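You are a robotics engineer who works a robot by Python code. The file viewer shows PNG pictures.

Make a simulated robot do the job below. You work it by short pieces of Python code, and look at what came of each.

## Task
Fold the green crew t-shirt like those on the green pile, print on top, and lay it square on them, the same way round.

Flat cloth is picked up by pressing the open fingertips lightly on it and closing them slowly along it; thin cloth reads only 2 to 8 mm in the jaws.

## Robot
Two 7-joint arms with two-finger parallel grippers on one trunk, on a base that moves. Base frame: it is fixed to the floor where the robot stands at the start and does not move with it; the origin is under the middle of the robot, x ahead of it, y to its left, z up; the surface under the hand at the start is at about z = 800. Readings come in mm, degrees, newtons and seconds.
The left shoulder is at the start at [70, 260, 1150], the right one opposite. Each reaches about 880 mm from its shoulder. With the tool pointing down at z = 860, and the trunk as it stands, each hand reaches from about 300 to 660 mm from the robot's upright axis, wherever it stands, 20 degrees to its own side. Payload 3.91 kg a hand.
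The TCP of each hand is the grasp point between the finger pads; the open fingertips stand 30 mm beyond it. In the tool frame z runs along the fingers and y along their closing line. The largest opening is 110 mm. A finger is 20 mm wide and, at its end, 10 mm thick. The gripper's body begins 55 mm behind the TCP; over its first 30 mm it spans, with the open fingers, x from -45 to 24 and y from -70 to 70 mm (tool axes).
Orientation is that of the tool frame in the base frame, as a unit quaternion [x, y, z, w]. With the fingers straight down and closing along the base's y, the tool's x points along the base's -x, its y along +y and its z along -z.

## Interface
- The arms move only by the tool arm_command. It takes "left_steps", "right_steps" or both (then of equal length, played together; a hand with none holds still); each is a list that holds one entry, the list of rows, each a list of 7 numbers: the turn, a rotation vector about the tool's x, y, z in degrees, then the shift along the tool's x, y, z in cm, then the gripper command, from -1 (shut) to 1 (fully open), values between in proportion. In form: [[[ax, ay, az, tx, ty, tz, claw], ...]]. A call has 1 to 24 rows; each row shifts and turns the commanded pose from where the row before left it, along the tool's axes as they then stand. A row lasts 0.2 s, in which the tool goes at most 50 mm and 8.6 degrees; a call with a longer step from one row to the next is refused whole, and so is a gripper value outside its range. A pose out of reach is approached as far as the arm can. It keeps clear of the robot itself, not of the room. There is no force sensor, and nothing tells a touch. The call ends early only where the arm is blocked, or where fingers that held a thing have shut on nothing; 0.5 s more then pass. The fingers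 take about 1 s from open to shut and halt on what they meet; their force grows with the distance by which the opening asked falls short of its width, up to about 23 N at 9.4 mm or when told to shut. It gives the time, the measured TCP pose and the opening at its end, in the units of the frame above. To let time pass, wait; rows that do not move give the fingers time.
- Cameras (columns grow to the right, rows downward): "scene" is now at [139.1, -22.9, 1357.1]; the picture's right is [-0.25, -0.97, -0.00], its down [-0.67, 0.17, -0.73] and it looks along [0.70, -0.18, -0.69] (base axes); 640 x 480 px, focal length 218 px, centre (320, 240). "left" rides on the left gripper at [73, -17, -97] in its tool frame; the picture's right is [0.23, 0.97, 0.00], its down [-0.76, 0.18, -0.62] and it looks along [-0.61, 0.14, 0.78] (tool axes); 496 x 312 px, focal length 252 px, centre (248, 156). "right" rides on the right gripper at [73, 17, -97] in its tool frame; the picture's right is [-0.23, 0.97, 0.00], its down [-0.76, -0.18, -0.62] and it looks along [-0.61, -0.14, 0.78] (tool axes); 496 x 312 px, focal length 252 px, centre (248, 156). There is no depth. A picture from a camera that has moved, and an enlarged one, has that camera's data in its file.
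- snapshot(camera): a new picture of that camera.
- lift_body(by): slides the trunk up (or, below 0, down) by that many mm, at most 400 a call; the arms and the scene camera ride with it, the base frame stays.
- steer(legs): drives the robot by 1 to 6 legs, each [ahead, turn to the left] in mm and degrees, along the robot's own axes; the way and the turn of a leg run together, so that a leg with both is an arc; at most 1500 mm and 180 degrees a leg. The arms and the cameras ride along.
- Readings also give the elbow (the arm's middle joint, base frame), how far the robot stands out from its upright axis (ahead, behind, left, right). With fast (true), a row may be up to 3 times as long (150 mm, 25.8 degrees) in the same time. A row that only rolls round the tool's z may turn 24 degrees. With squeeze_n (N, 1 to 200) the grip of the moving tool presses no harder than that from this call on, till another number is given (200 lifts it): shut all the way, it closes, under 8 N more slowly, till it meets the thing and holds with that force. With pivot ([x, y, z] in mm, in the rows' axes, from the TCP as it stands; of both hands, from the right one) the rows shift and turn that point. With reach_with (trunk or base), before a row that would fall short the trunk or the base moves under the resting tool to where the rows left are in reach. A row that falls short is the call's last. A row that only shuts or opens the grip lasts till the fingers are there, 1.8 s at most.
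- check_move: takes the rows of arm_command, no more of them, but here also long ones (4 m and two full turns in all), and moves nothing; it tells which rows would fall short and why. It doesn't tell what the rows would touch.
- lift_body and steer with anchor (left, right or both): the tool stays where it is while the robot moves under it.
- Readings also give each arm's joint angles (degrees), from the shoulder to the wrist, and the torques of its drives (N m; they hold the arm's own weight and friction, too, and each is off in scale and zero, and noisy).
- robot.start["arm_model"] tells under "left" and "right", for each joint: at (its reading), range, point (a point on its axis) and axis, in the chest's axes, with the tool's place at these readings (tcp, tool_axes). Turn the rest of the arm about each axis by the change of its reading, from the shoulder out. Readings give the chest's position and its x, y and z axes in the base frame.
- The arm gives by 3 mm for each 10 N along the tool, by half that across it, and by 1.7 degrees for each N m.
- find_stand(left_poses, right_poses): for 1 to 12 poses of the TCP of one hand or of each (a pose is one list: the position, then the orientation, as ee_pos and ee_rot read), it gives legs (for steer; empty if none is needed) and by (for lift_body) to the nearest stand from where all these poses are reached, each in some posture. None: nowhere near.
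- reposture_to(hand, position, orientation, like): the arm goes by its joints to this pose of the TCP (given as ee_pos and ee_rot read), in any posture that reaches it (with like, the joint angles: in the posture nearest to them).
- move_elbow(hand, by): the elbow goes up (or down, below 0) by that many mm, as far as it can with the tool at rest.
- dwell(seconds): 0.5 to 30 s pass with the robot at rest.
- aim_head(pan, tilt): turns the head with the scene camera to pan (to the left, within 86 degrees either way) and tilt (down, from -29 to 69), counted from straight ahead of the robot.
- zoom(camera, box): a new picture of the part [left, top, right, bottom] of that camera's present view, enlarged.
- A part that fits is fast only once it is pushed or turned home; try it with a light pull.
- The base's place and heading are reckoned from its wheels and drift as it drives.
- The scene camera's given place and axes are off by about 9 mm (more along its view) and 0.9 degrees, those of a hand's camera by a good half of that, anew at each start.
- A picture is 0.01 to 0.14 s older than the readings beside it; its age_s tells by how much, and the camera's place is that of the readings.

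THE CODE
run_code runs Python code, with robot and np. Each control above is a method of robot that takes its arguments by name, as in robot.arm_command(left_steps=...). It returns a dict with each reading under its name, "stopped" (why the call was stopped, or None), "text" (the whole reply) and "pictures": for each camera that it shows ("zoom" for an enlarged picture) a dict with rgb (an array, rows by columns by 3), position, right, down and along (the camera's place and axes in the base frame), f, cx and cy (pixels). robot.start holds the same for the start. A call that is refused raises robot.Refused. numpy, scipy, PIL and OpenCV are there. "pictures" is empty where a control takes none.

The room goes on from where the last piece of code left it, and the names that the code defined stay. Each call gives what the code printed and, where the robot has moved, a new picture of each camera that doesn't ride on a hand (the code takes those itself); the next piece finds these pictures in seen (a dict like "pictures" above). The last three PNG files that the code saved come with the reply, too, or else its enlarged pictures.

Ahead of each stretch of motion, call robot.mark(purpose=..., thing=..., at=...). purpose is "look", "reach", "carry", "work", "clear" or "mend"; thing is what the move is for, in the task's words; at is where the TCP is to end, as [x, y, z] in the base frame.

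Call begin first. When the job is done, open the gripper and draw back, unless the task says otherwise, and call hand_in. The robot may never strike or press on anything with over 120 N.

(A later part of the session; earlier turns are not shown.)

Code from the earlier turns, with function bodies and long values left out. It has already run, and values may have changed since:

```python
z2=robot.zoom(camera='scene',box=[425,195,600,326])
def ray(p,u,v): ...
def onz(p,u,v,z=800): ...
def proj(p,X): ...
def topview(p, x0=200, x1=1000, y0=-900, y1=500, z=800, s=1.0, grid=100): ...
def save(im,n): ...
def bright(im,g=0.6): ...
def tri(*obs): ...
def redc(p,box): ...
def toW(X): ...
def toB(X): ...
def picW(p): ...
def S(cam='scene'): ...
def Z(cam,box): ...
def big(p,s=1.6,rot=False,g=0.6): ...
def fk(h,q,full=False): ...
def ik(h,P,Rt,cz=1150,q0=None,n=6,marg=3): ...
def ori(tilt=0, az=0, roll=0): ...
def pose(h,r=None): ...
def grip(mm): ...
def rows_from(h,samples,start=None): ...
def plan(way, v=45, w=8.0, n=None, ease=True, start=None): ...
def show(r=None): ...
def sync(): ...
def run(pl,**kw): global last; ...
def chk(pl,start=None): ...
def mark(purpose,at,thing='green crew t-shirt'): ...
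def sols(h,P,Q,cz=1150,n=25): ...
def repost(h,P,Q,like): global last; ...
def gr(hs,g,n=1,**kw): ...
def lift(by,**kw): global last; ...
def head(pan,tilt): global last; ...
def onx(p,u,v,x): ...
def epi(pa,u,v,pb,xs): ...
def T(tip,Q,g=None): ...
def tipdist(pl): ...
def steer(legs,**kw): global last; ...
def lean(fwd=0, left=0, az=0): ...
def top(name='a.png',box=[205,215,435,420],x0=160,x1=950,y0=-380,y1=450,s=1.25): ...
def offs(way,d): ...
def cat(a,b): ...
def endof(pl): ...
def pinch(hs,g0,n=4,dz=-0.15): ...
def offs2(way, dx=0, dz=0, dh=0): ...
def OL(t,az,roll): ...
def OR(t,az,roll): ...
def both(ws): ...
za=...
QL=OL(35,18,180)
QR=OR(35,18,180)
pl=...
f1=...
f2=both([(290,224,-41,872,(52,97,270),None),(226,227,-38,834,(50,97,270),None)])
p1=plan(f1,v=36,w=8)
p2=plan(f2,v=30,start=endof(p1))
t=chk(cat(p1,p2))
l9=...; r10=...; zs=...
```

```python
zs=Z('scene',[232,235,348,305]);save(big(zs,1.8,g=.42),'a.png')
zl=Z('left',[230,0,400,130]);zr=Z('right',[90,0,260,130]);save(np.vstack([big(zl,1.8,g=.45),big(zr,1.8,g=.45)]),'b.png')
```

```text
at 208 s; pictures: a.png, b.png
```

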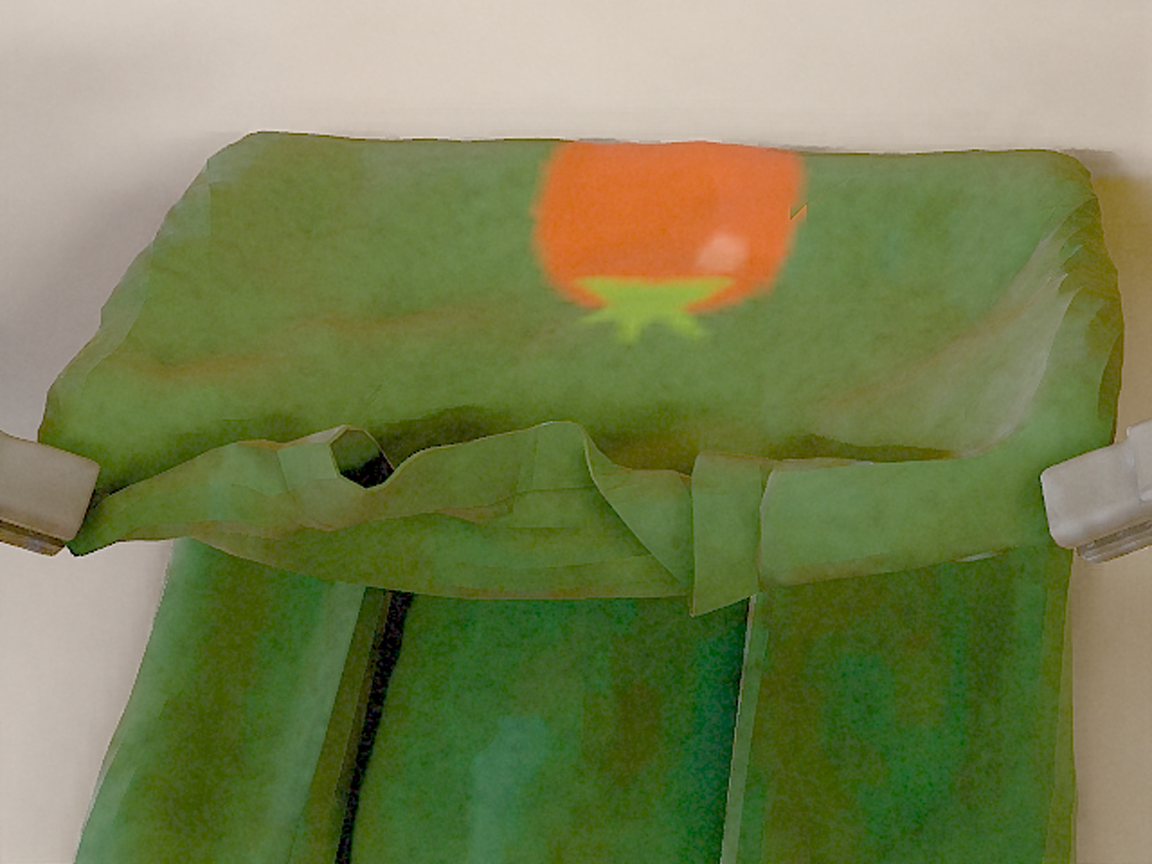

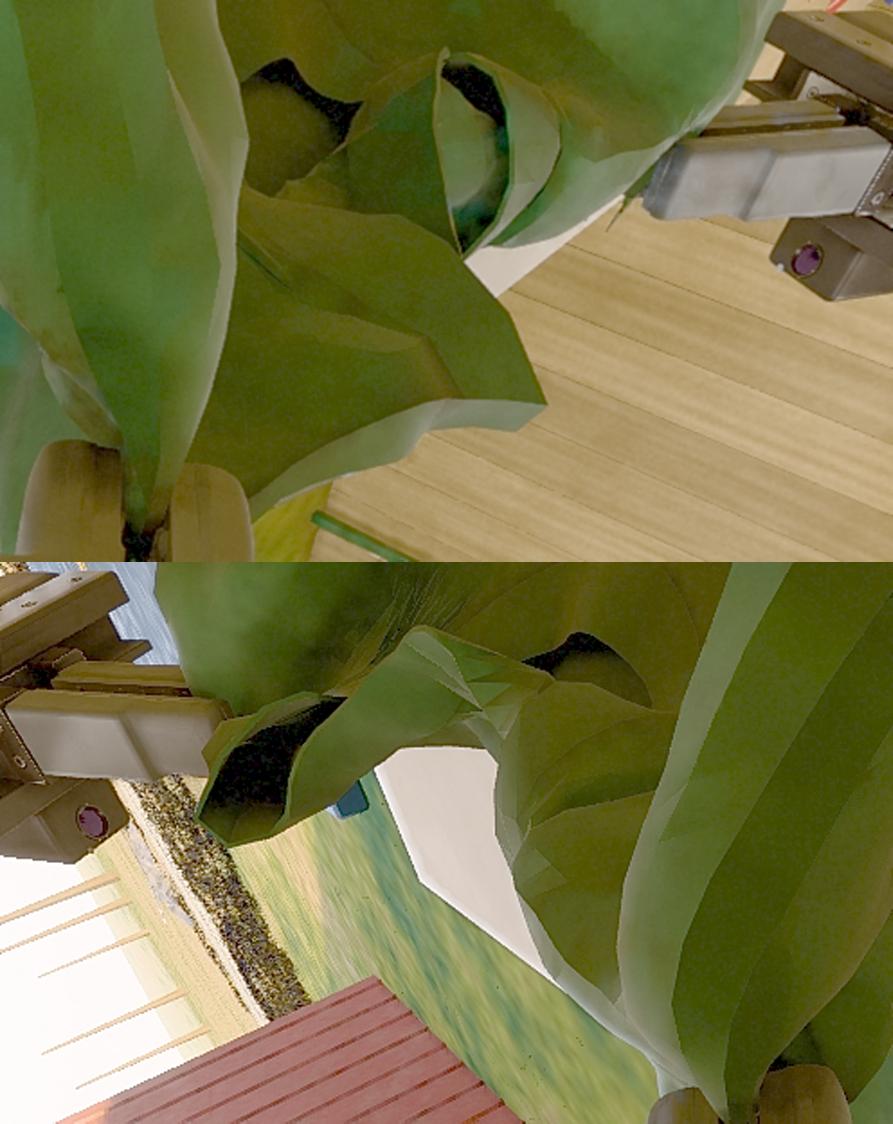

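```python
f2=both([(330,225,-46,892,(56,96,305),None),(262,229,-43,862,(53,96,305),None),(226,231,-41,836,(50,96,298),None)])
p2=plan(f2,v=30,w=8);t=chk(p2)
if 'every row' in t:
    run(p2);show()
    l9=S('left');r10=S('right');save(np.vstack([big(l9,1.8,g=.5),big(r10,1.8,g=.45)]),'a.png')
    zs=Z('scene',[190,245,390,405]);save(big(zs,1.7,g=.45),'b.png');save(bright(topview(zs,150,600,-150,350,z=812,s=2,grid=50),.5),'c.png')
```

```text
10 rows: every row is in reach
left [228.3 252.3 854.1] z [-0.08 -0.76 -0.64] y [-0.53 -0.52  0.68] gap 4.2 err [-0.1 -1.6 -1.2] 0.1 q [55, 77, -121, 133, -14, 1, -99]
right [223.6 -66.  857. ] z [-0.09  0.76 -0.64] y [ 0.52 -0.51 -0.68] gap 3.8 err [ 0.2 -2.1  1.7] 0.6 q [51, 42, -122, 138, -3, -33, -84]
t 210.0 chest [  49.   -0. 1260.] stopped None
at 211 s; pictures: scene, a.png, b.png, c.png
```

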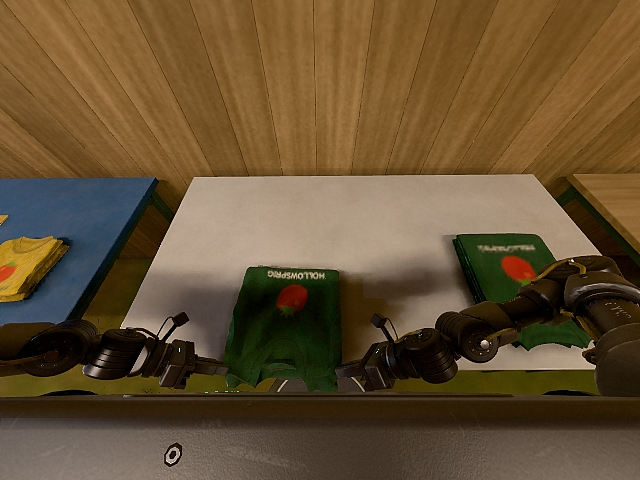

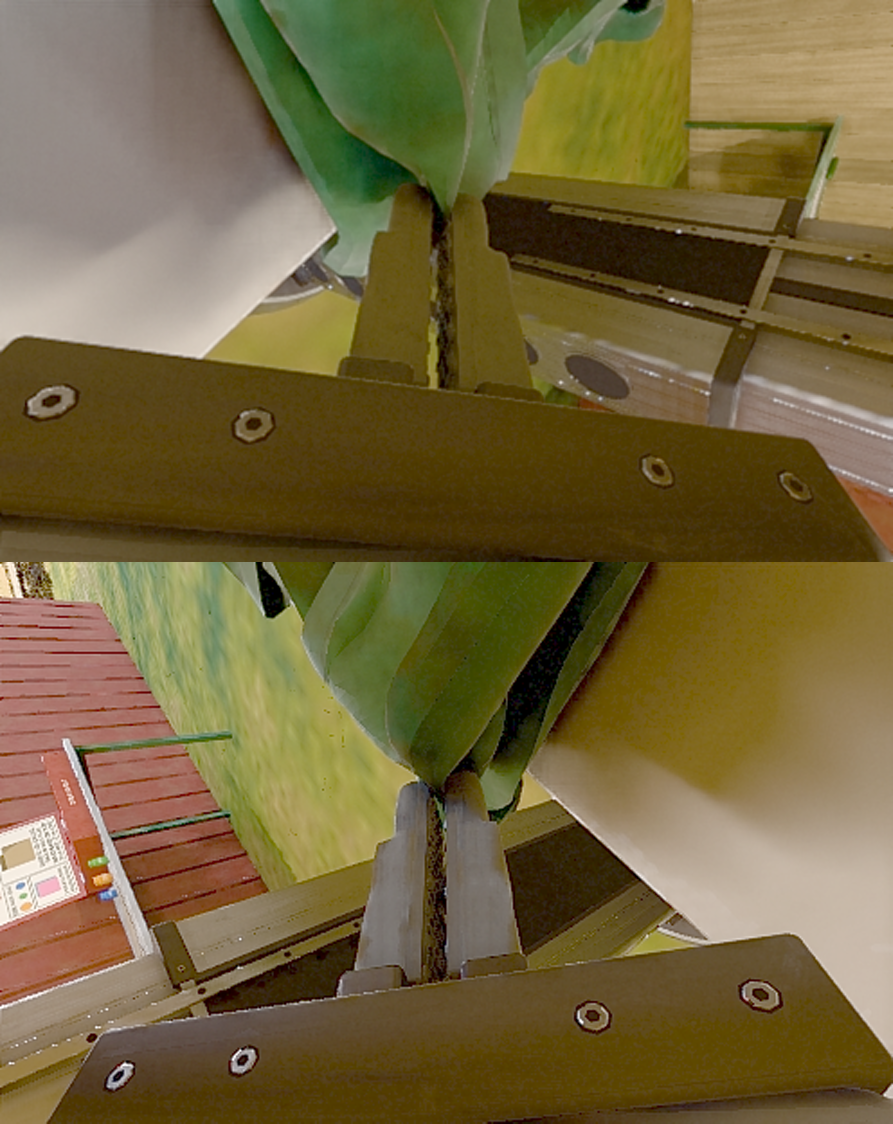

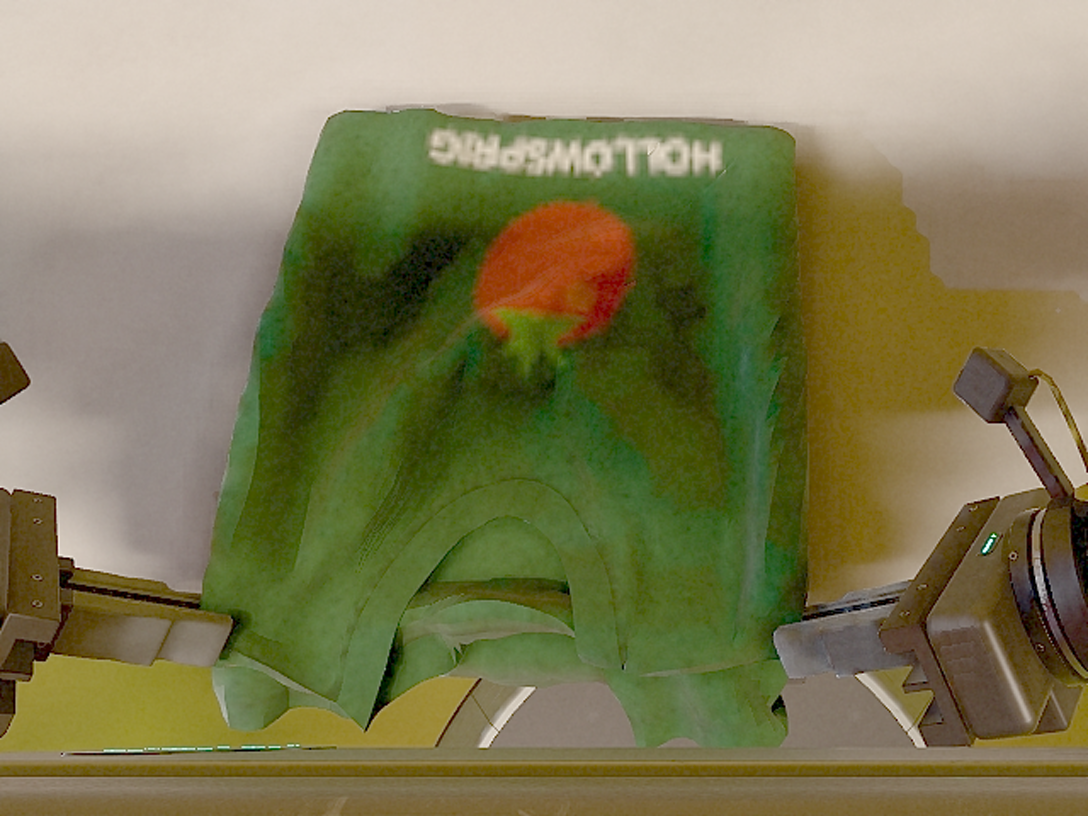

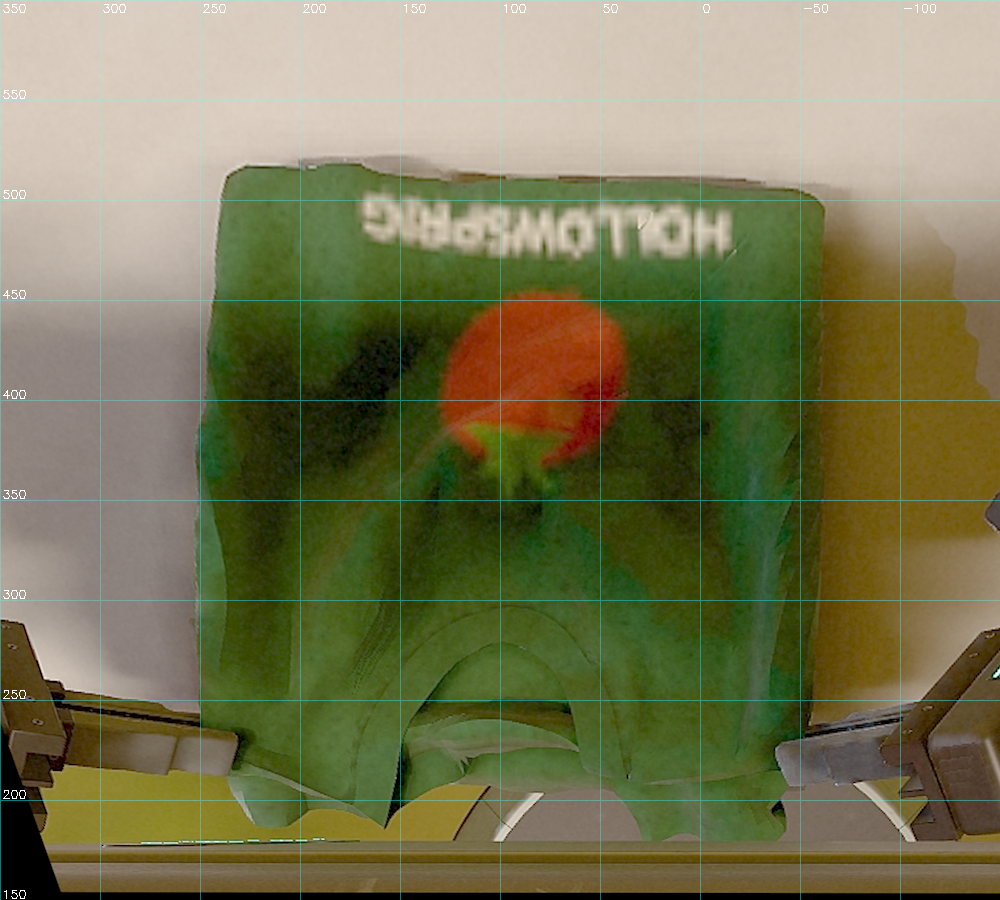

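```python
zs=Z('scene',[215,335,350,405]);save(big(zs,1.9,g=.42)[150:800],'a.png')
zl=Z('left',[130,0,400,170]);zr=Z('right',[100,0,370,170]);save(np.vstack([big(zl,1.8,g=.45),big(zr,1.8,g=.45)]),'b.png')
save(bright(topview(picW(z2['pictures']['zoom']),230,680,-850,-400,z=838,s=2,grid=50),.5),'c.png')
```

```text
at 212 s; pictures: a.png, b.png, c.png
```

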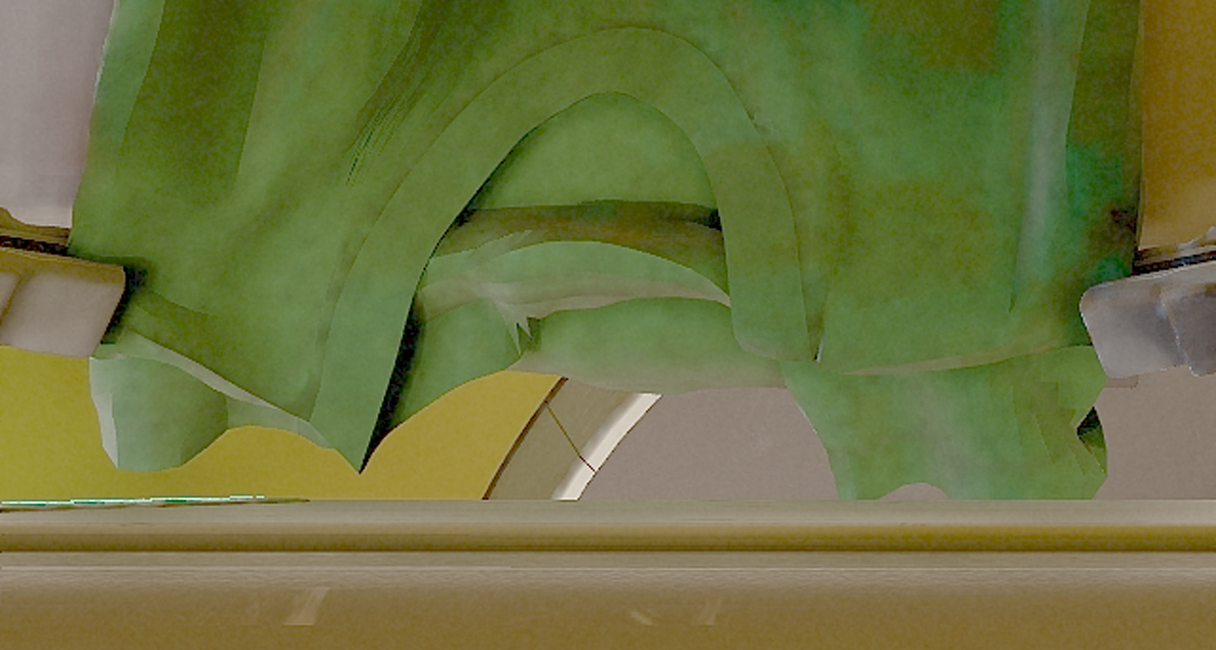

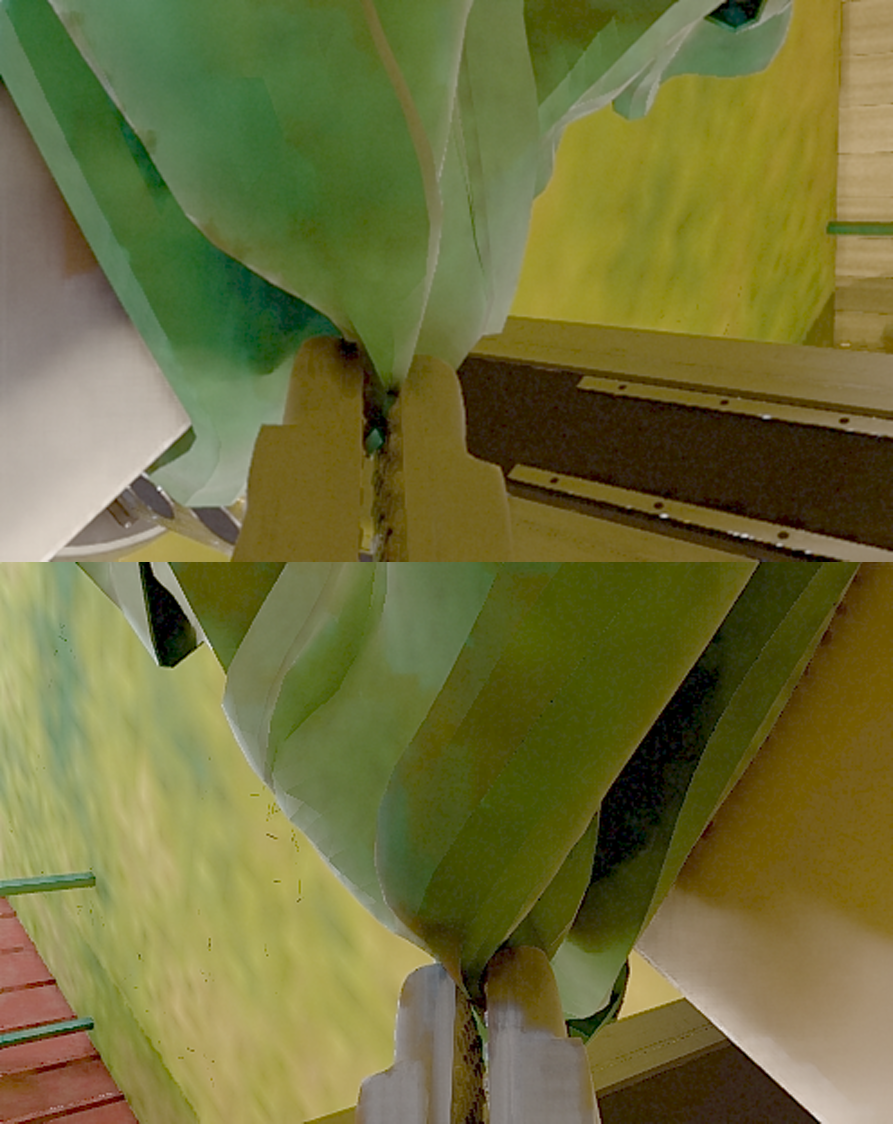

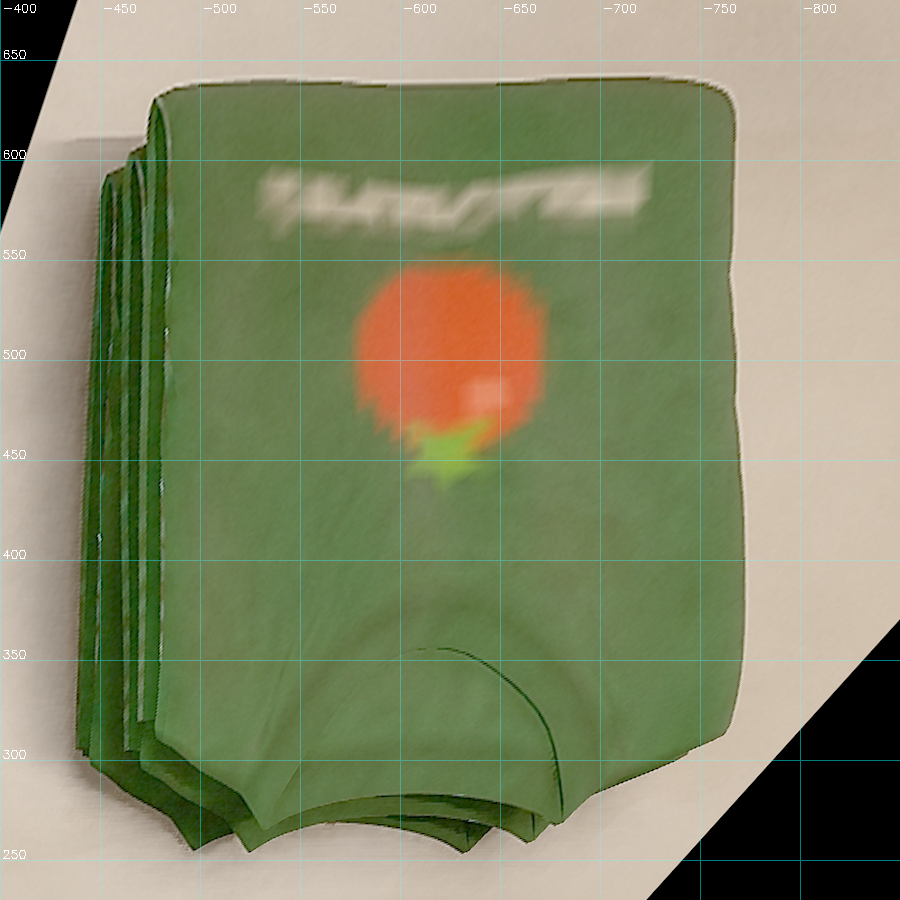

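```python
f1=both([(300,228,-44,915,(58,92,250),None),(490,219,-53,1075,(66,82,195),None),(635,213,-59,1062,(66,78,175),None)])
p1=plan(f1,v=36,w=8);t=chk(p1)
if 'every row' in t:
    mark('mend',[630,240,1074])
    run(p1);show()
    zs=Z('scene',[160,130,440,405]);save(big(zs,1.8,g=.45),'a.png');save(bright(topview(zs,150,600,-150,350,z=805,s=2,grid=50),.5),'c.png')
```

```text
20 rows: every row is in reach
left [ 628.6  238.7 1073. ] z [ 0.19 -0.89 -0.4 ] y [ 0.97  0.25 -0.08] gap 3.9 err [-0.7 -1.1 -1.2] 0.3 q [83, 58, -94, 96, -23, 34, 71]
right [ 625.3  -85.9 1075. ] z [ 0.19  0.9  -0.4 ] y [-0.97  0.24  0.08] gap 3.6 err [ 1.  -0.1  0.8] 0.3 q [92, 42, -110, 102, -7, 16, 85]
t 216.2 chest [  49.    0. 1262.] stopped None
at 216 s; pictures: scene, a.png, c.png
```

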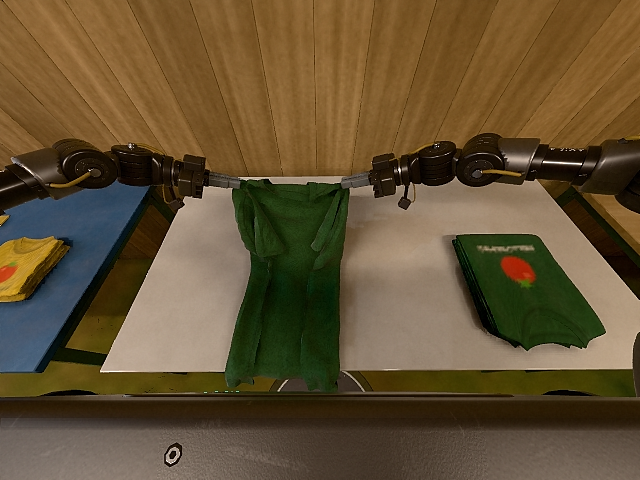

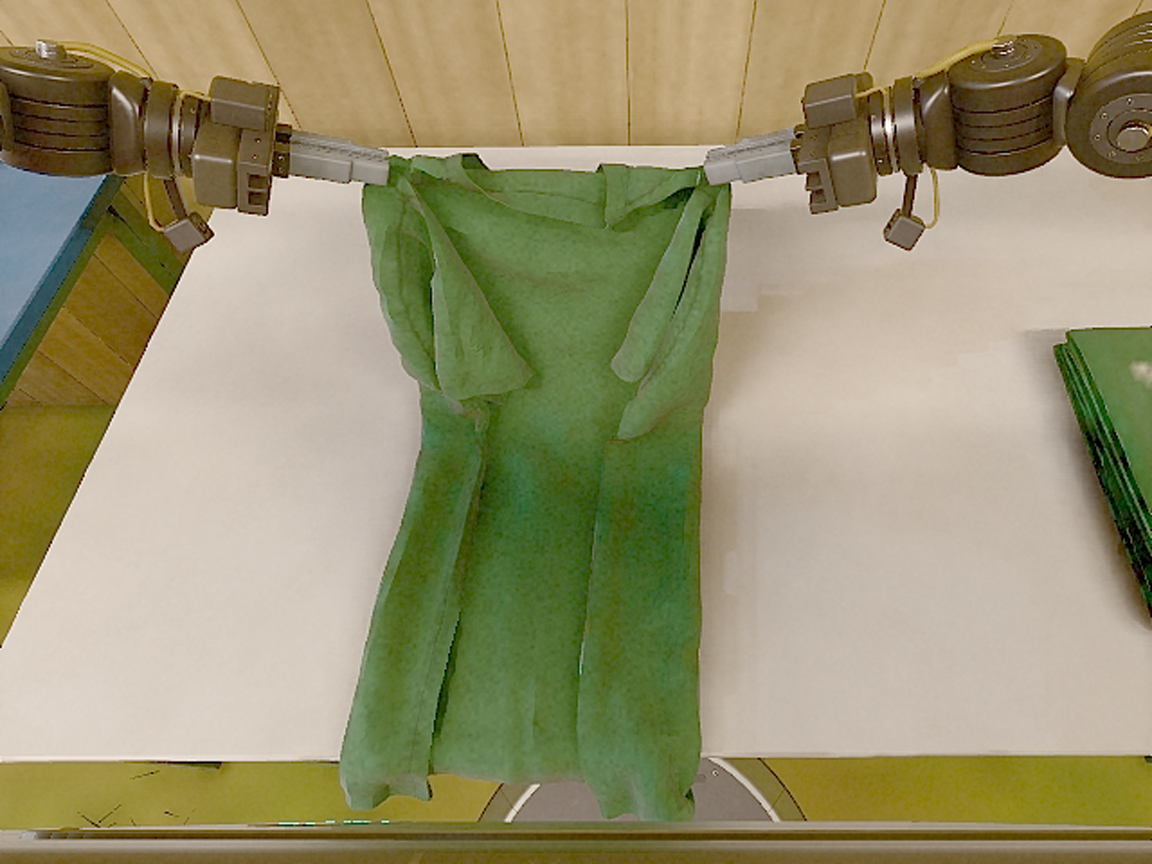

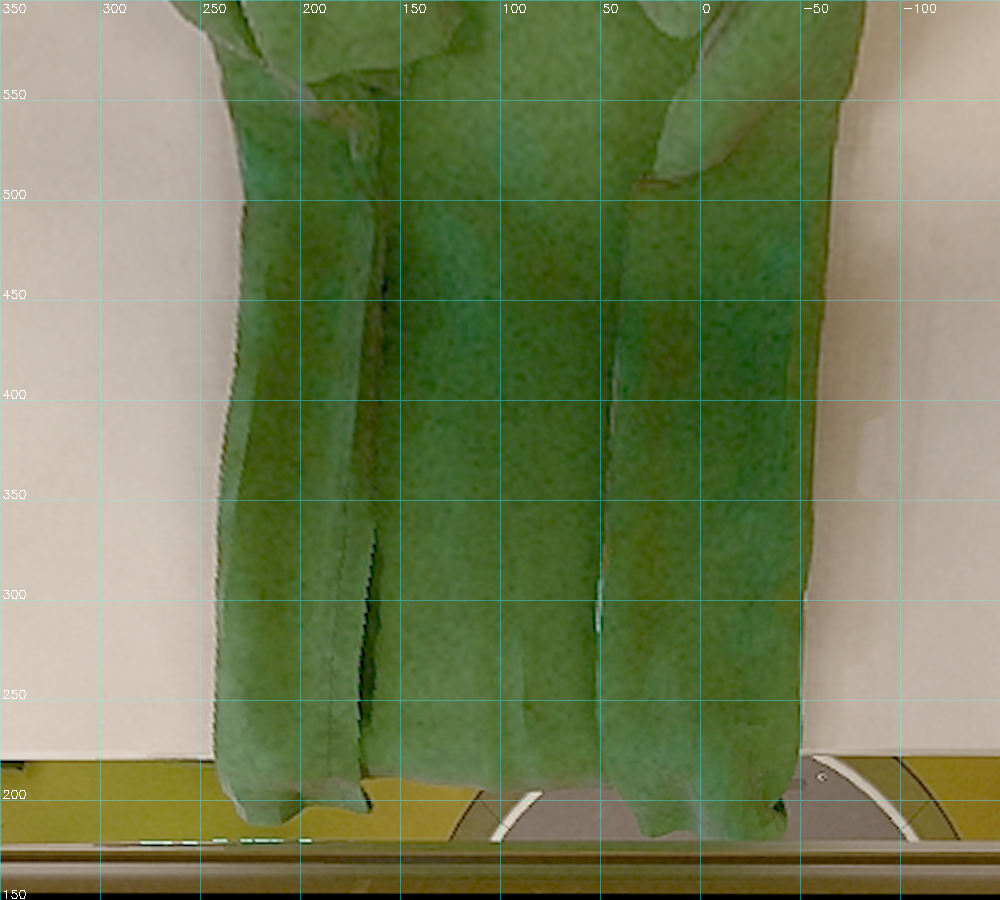

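```python
f1=both([(690,211,-61,1058,(66,74,170),None)])
p1=plan(f1,v=20,w=8);t=chk(p1)
if 'every row' in t:
    run(p1);show()
    zs=Z('scene',[160,130,440,405]);save(big(zs,1.8,g=.45),'a.png');save(bright(topview(zs,150,600,-150,350,z=805,s=2,grid=50),.5),'c.png')
```

```text
4 rows: every row is in reach
left [ 682.8  237.1 1069.2] z [ 0.25 -0.88 -0.41] y [ 0.92  0.34 -0.16] gap 3.9 err [ 0.4 -0.2 -1. ] 0.4 q [82, 52, -92, 85, -24, 35, 76]
right [ 679.5  -88.1 1070.4] z [ 0.24  0.88 -0.41] y [-0.93  0.34  0.16] gap 3.6 err [ 2.  -0.8  0.2] 0.5 q [91, 38, -109, 92, -7, 19, 92]
t 221.1 chest [  49.    0. 1262.] stopped None
at 221 s; pictures: scene, a.png, c.png
```

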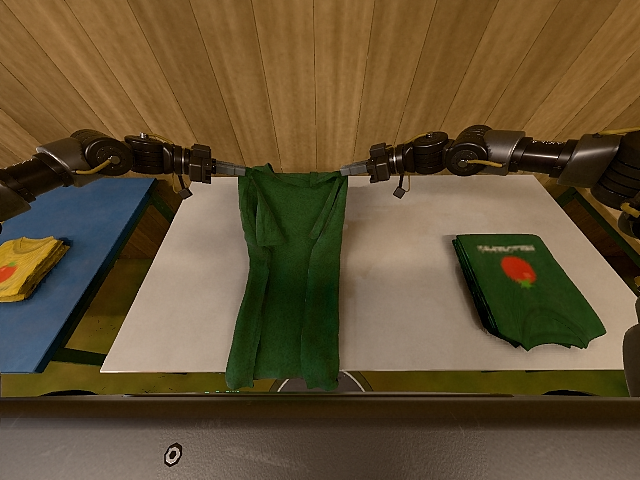

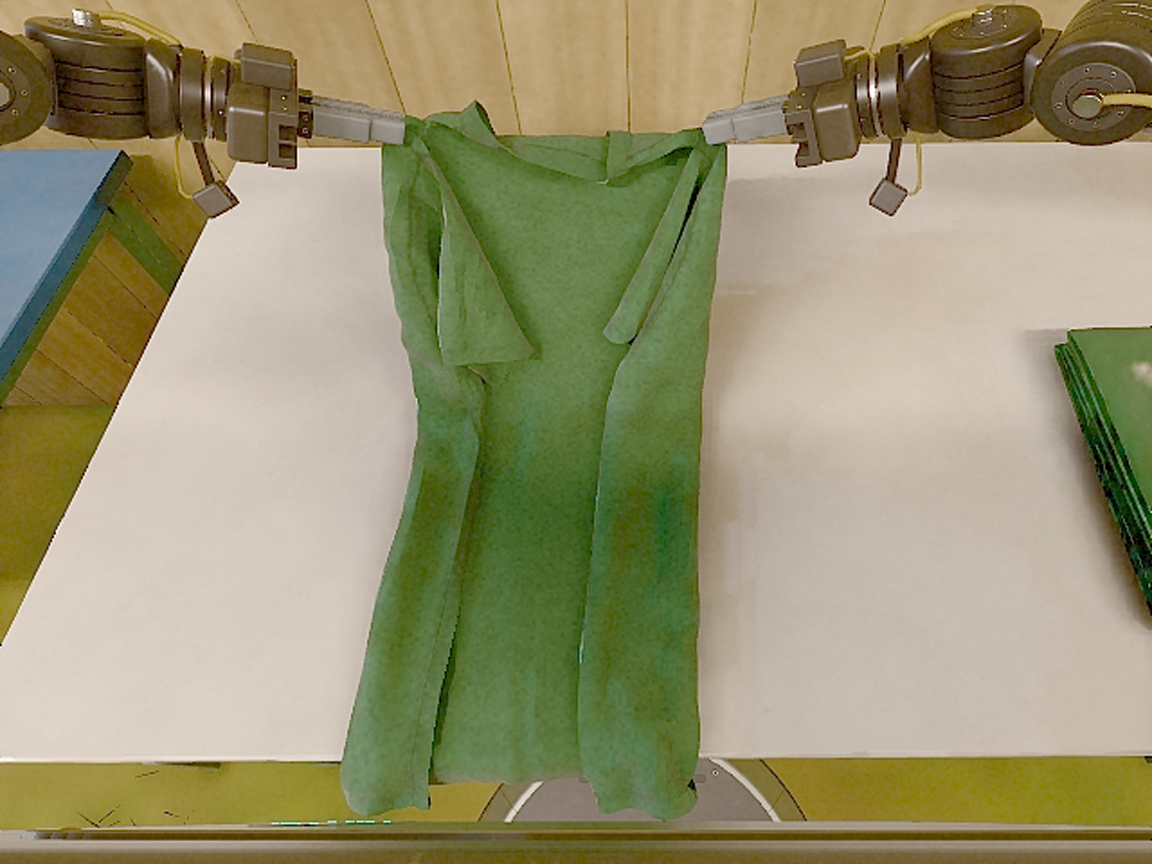

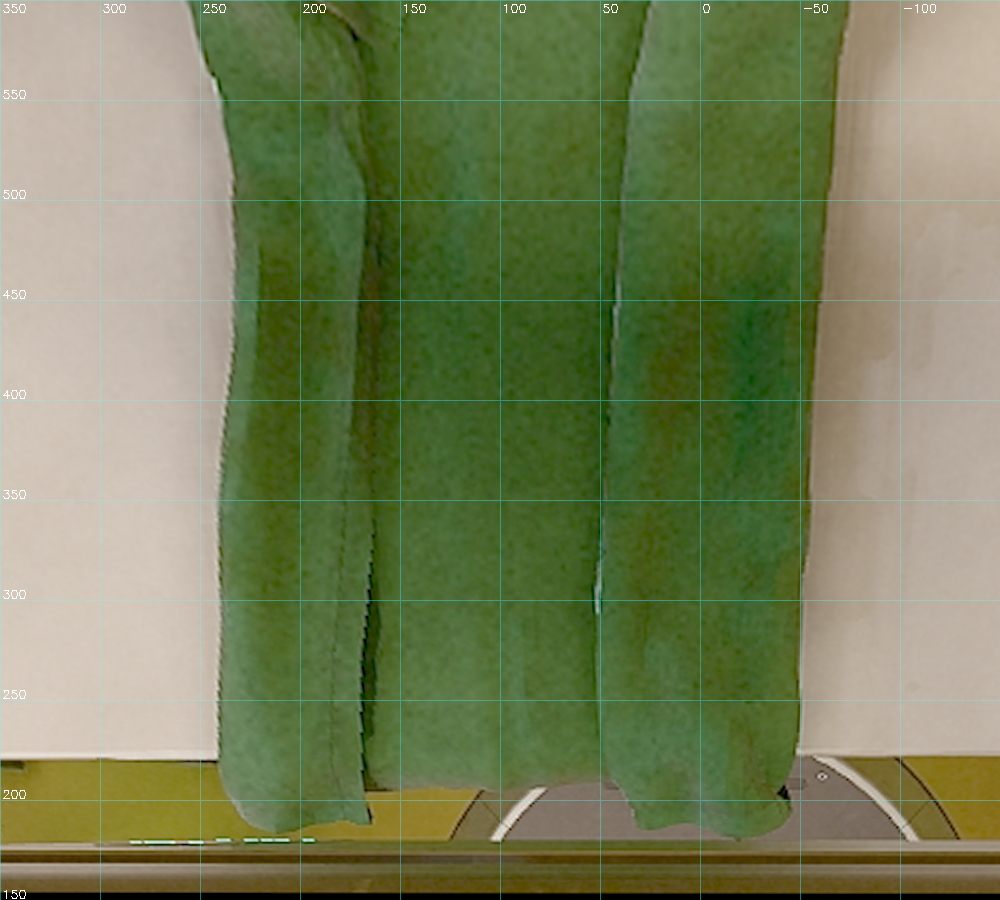

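```python
p1=plan(both([(712,211,-61,1057,(66,73,170),None)]),v=12,w=8)
run(p1);show()
zs=Z('scene',[210,300,360,405]);save(big(zs,1.6,g=.45),'a.png');save(bright(topview(zs,150,400,-150,350,z=805,s=2,grid=50),.5),'c.png')
```

```text
left [ 703.5  236.6 1068.4] z [ 0.27 -0.87 -0.41] y [ 0.92  0.36 -0.16] gap 3.9 err [-0.5 -0.6 -0.8] 0.2 q [82, 50, -92, 80, -25, 36, 76]
right [ 700.3  -86.9 1069.2] z [ 0.26  0.88 -0.41] y [-0.92  0.35  0.16] gap 3.6 err [ 1.3  0.3 -0. ] 0.5 q [90, 36, -108, 87, -7, 21, 92]
t 223.3 chest [  49.    0. 1262.] stopped None
at 223 s; pictures: scene, a.png, c.png
```

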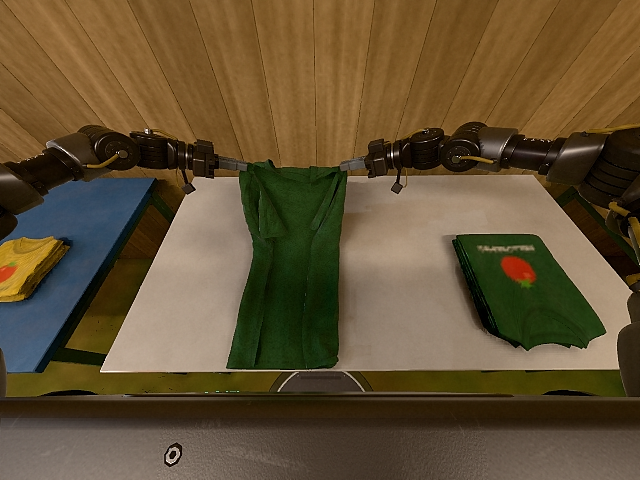

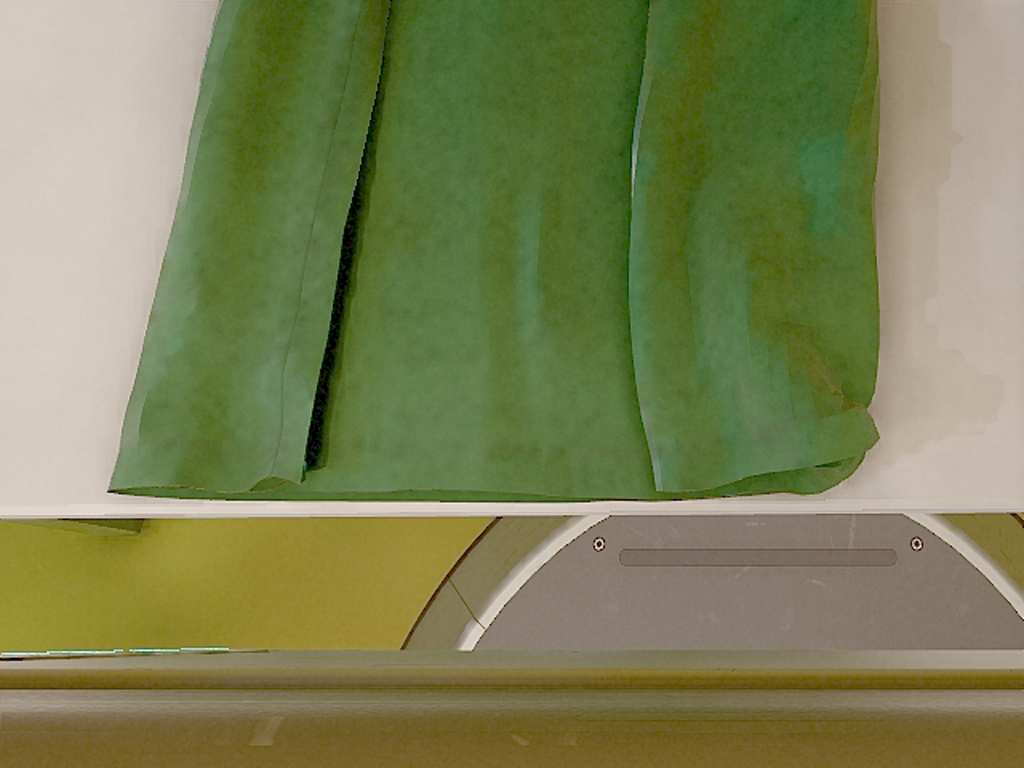

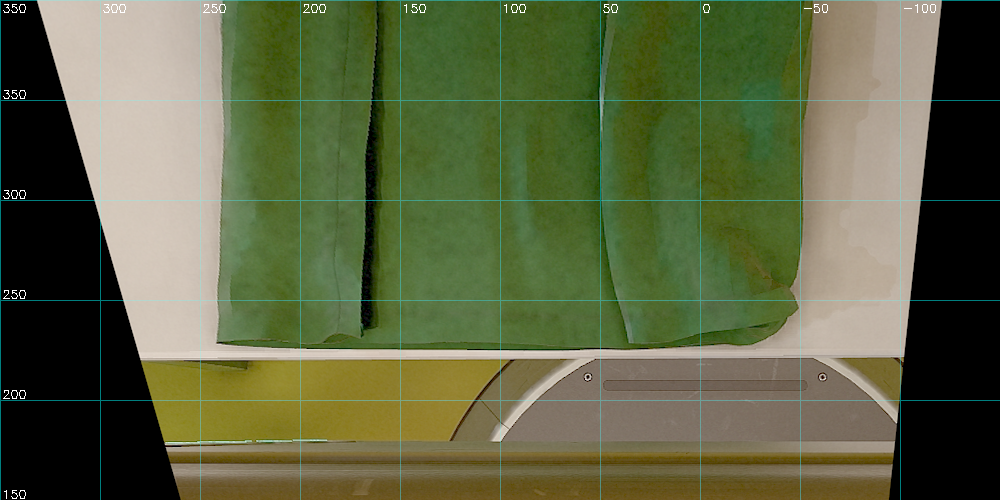

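```python
p1=plan(both([(625,217,-58,1085,(66,80,122),None),(545,222,-54,1092,(66,84,150),None)]),v=24,w=8);t=chk(p1)
if 'every row' in t:
    mark('work',[246,254,855])
    run(p1);show()
    zs=Z('scene',[205,150,385,300]);save(big(zs,1.8,g=.45),'a.png')
    l9=S('left');r10=S('right');save(np.vstack([big(l9,1.8,g=.5),big(r10,1.8,g=.45)]),'b.png')
```

```text
11 rows: every row is in reach
left [ 542.2  248.5 1102.9] z [ 0.09 -0.91 -0.41] y [ 0.84  0.29 -0.46] gap 3.8 err [ 0.1 -0.8 -1.3] 0.2 q [80, 68, -85, 111, -32, 35, 95]
right [ 539.5  -82.8 1104.6] z [ 0.08  0.91 -0.4 ] y [-0.84  0.28  0.46] gap 3.4 err [ 2.3 -1.5  0.4] 0.7 q [92, 48, -104, 118, -14, 13, 110]
t 227.0 chest [  50.   -0. 1261.] stopped None
at 228 s; pictures: scene, a.png, b.png
```

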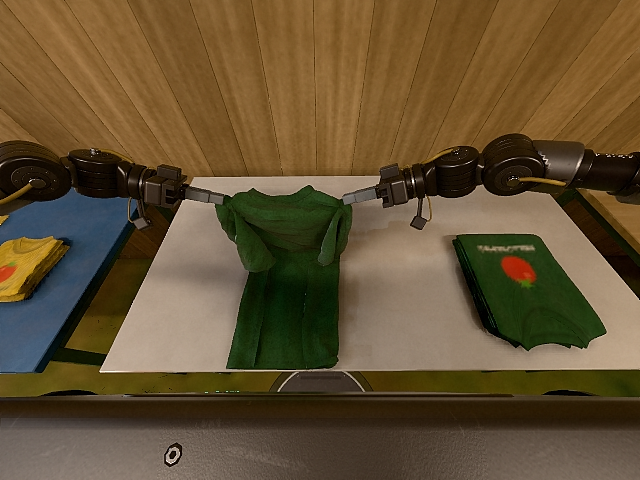

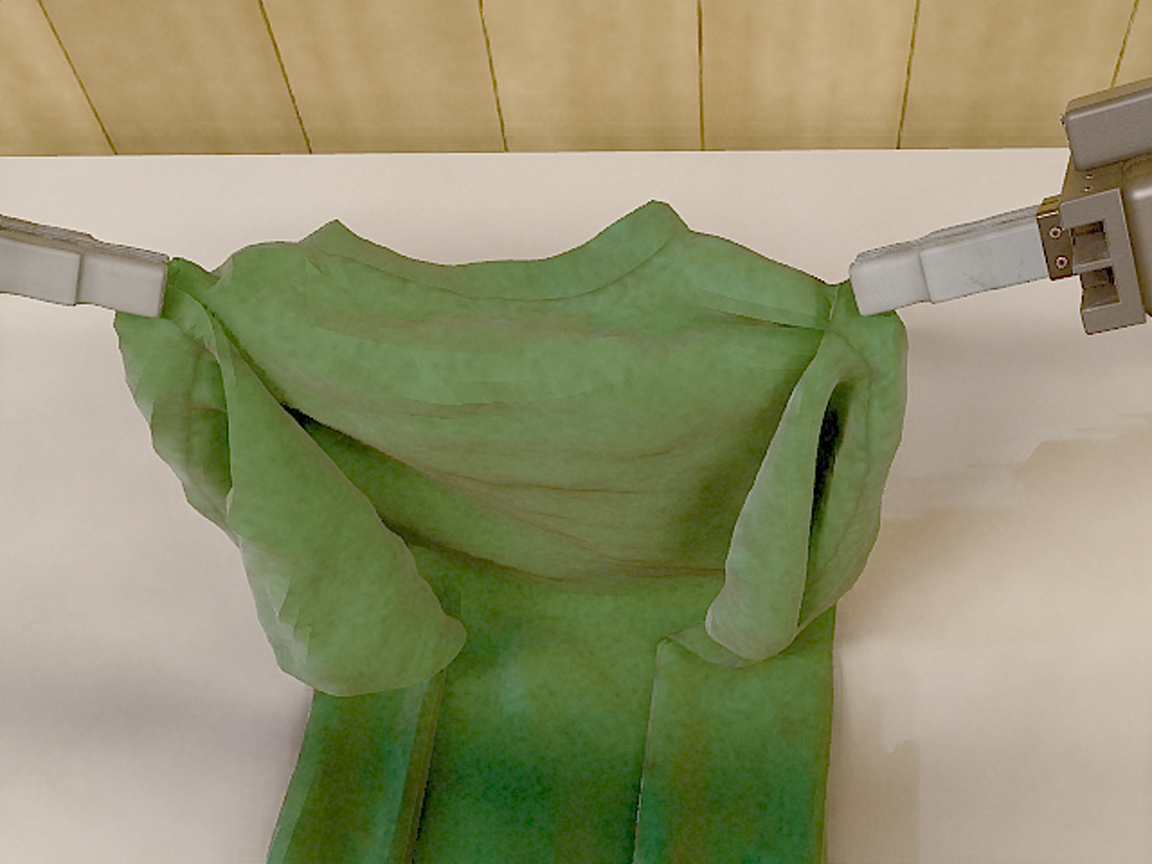

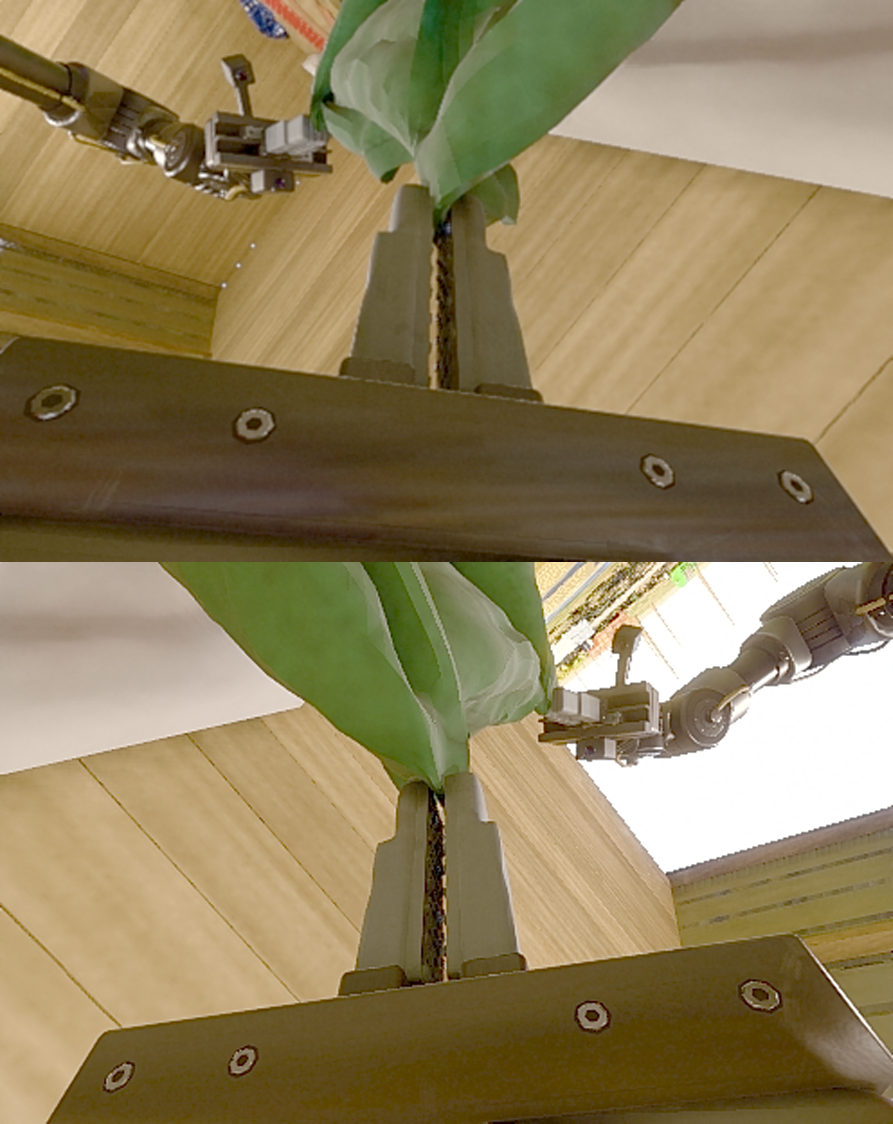

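```python
p1=plan(both([(470,225,-50,1040,(64,88,180),None),(350,229,-46,935,(59,93,222),None),(275,232,-43,868,(54,96,258),None),(246,233,-42,832,(50,96,270),None)]),v=34,w=8.4);t=chk(p1)
if 'every row' in t:
    run(p1);show()
    zs=Z('scene',[190,240,390,400]);save(big(zs,1.7,g=.45),'b.png');save(bright(topview(zs,150,600,-150,350,z=815,s=2,grid=50),.5),'c.png')
    l9=S('left');r10=S('right');save(np.vstack([big(l9,1.8,g=.5),big(r10,1.8,g=.45)]),'a.png')
```

```text
17 rows: every row is in reach
left [248.  253.8 849.5] z [-0.07 -0.76 -0.65] y [-0.06 -0.64  0.76] gap 3.8 err [-0.4 -2.  -1.8] 0.4 q [51, 76, -113, 130, -18, 3, -68]
right [243.8 -67.  852.9] z [-0.09  0.76 -0.64] y [ 0.06 -0.64 -0.77] gap 3.4 err [ 0.4 -2.2  1.6] 0.6 q [53, 42, -121, 136, -6, -30, -52]
t 232.7 chest [  49.    0. 1260.] stopped None
at 233 s; pictures: scene, b.png, c.png, a.png
```

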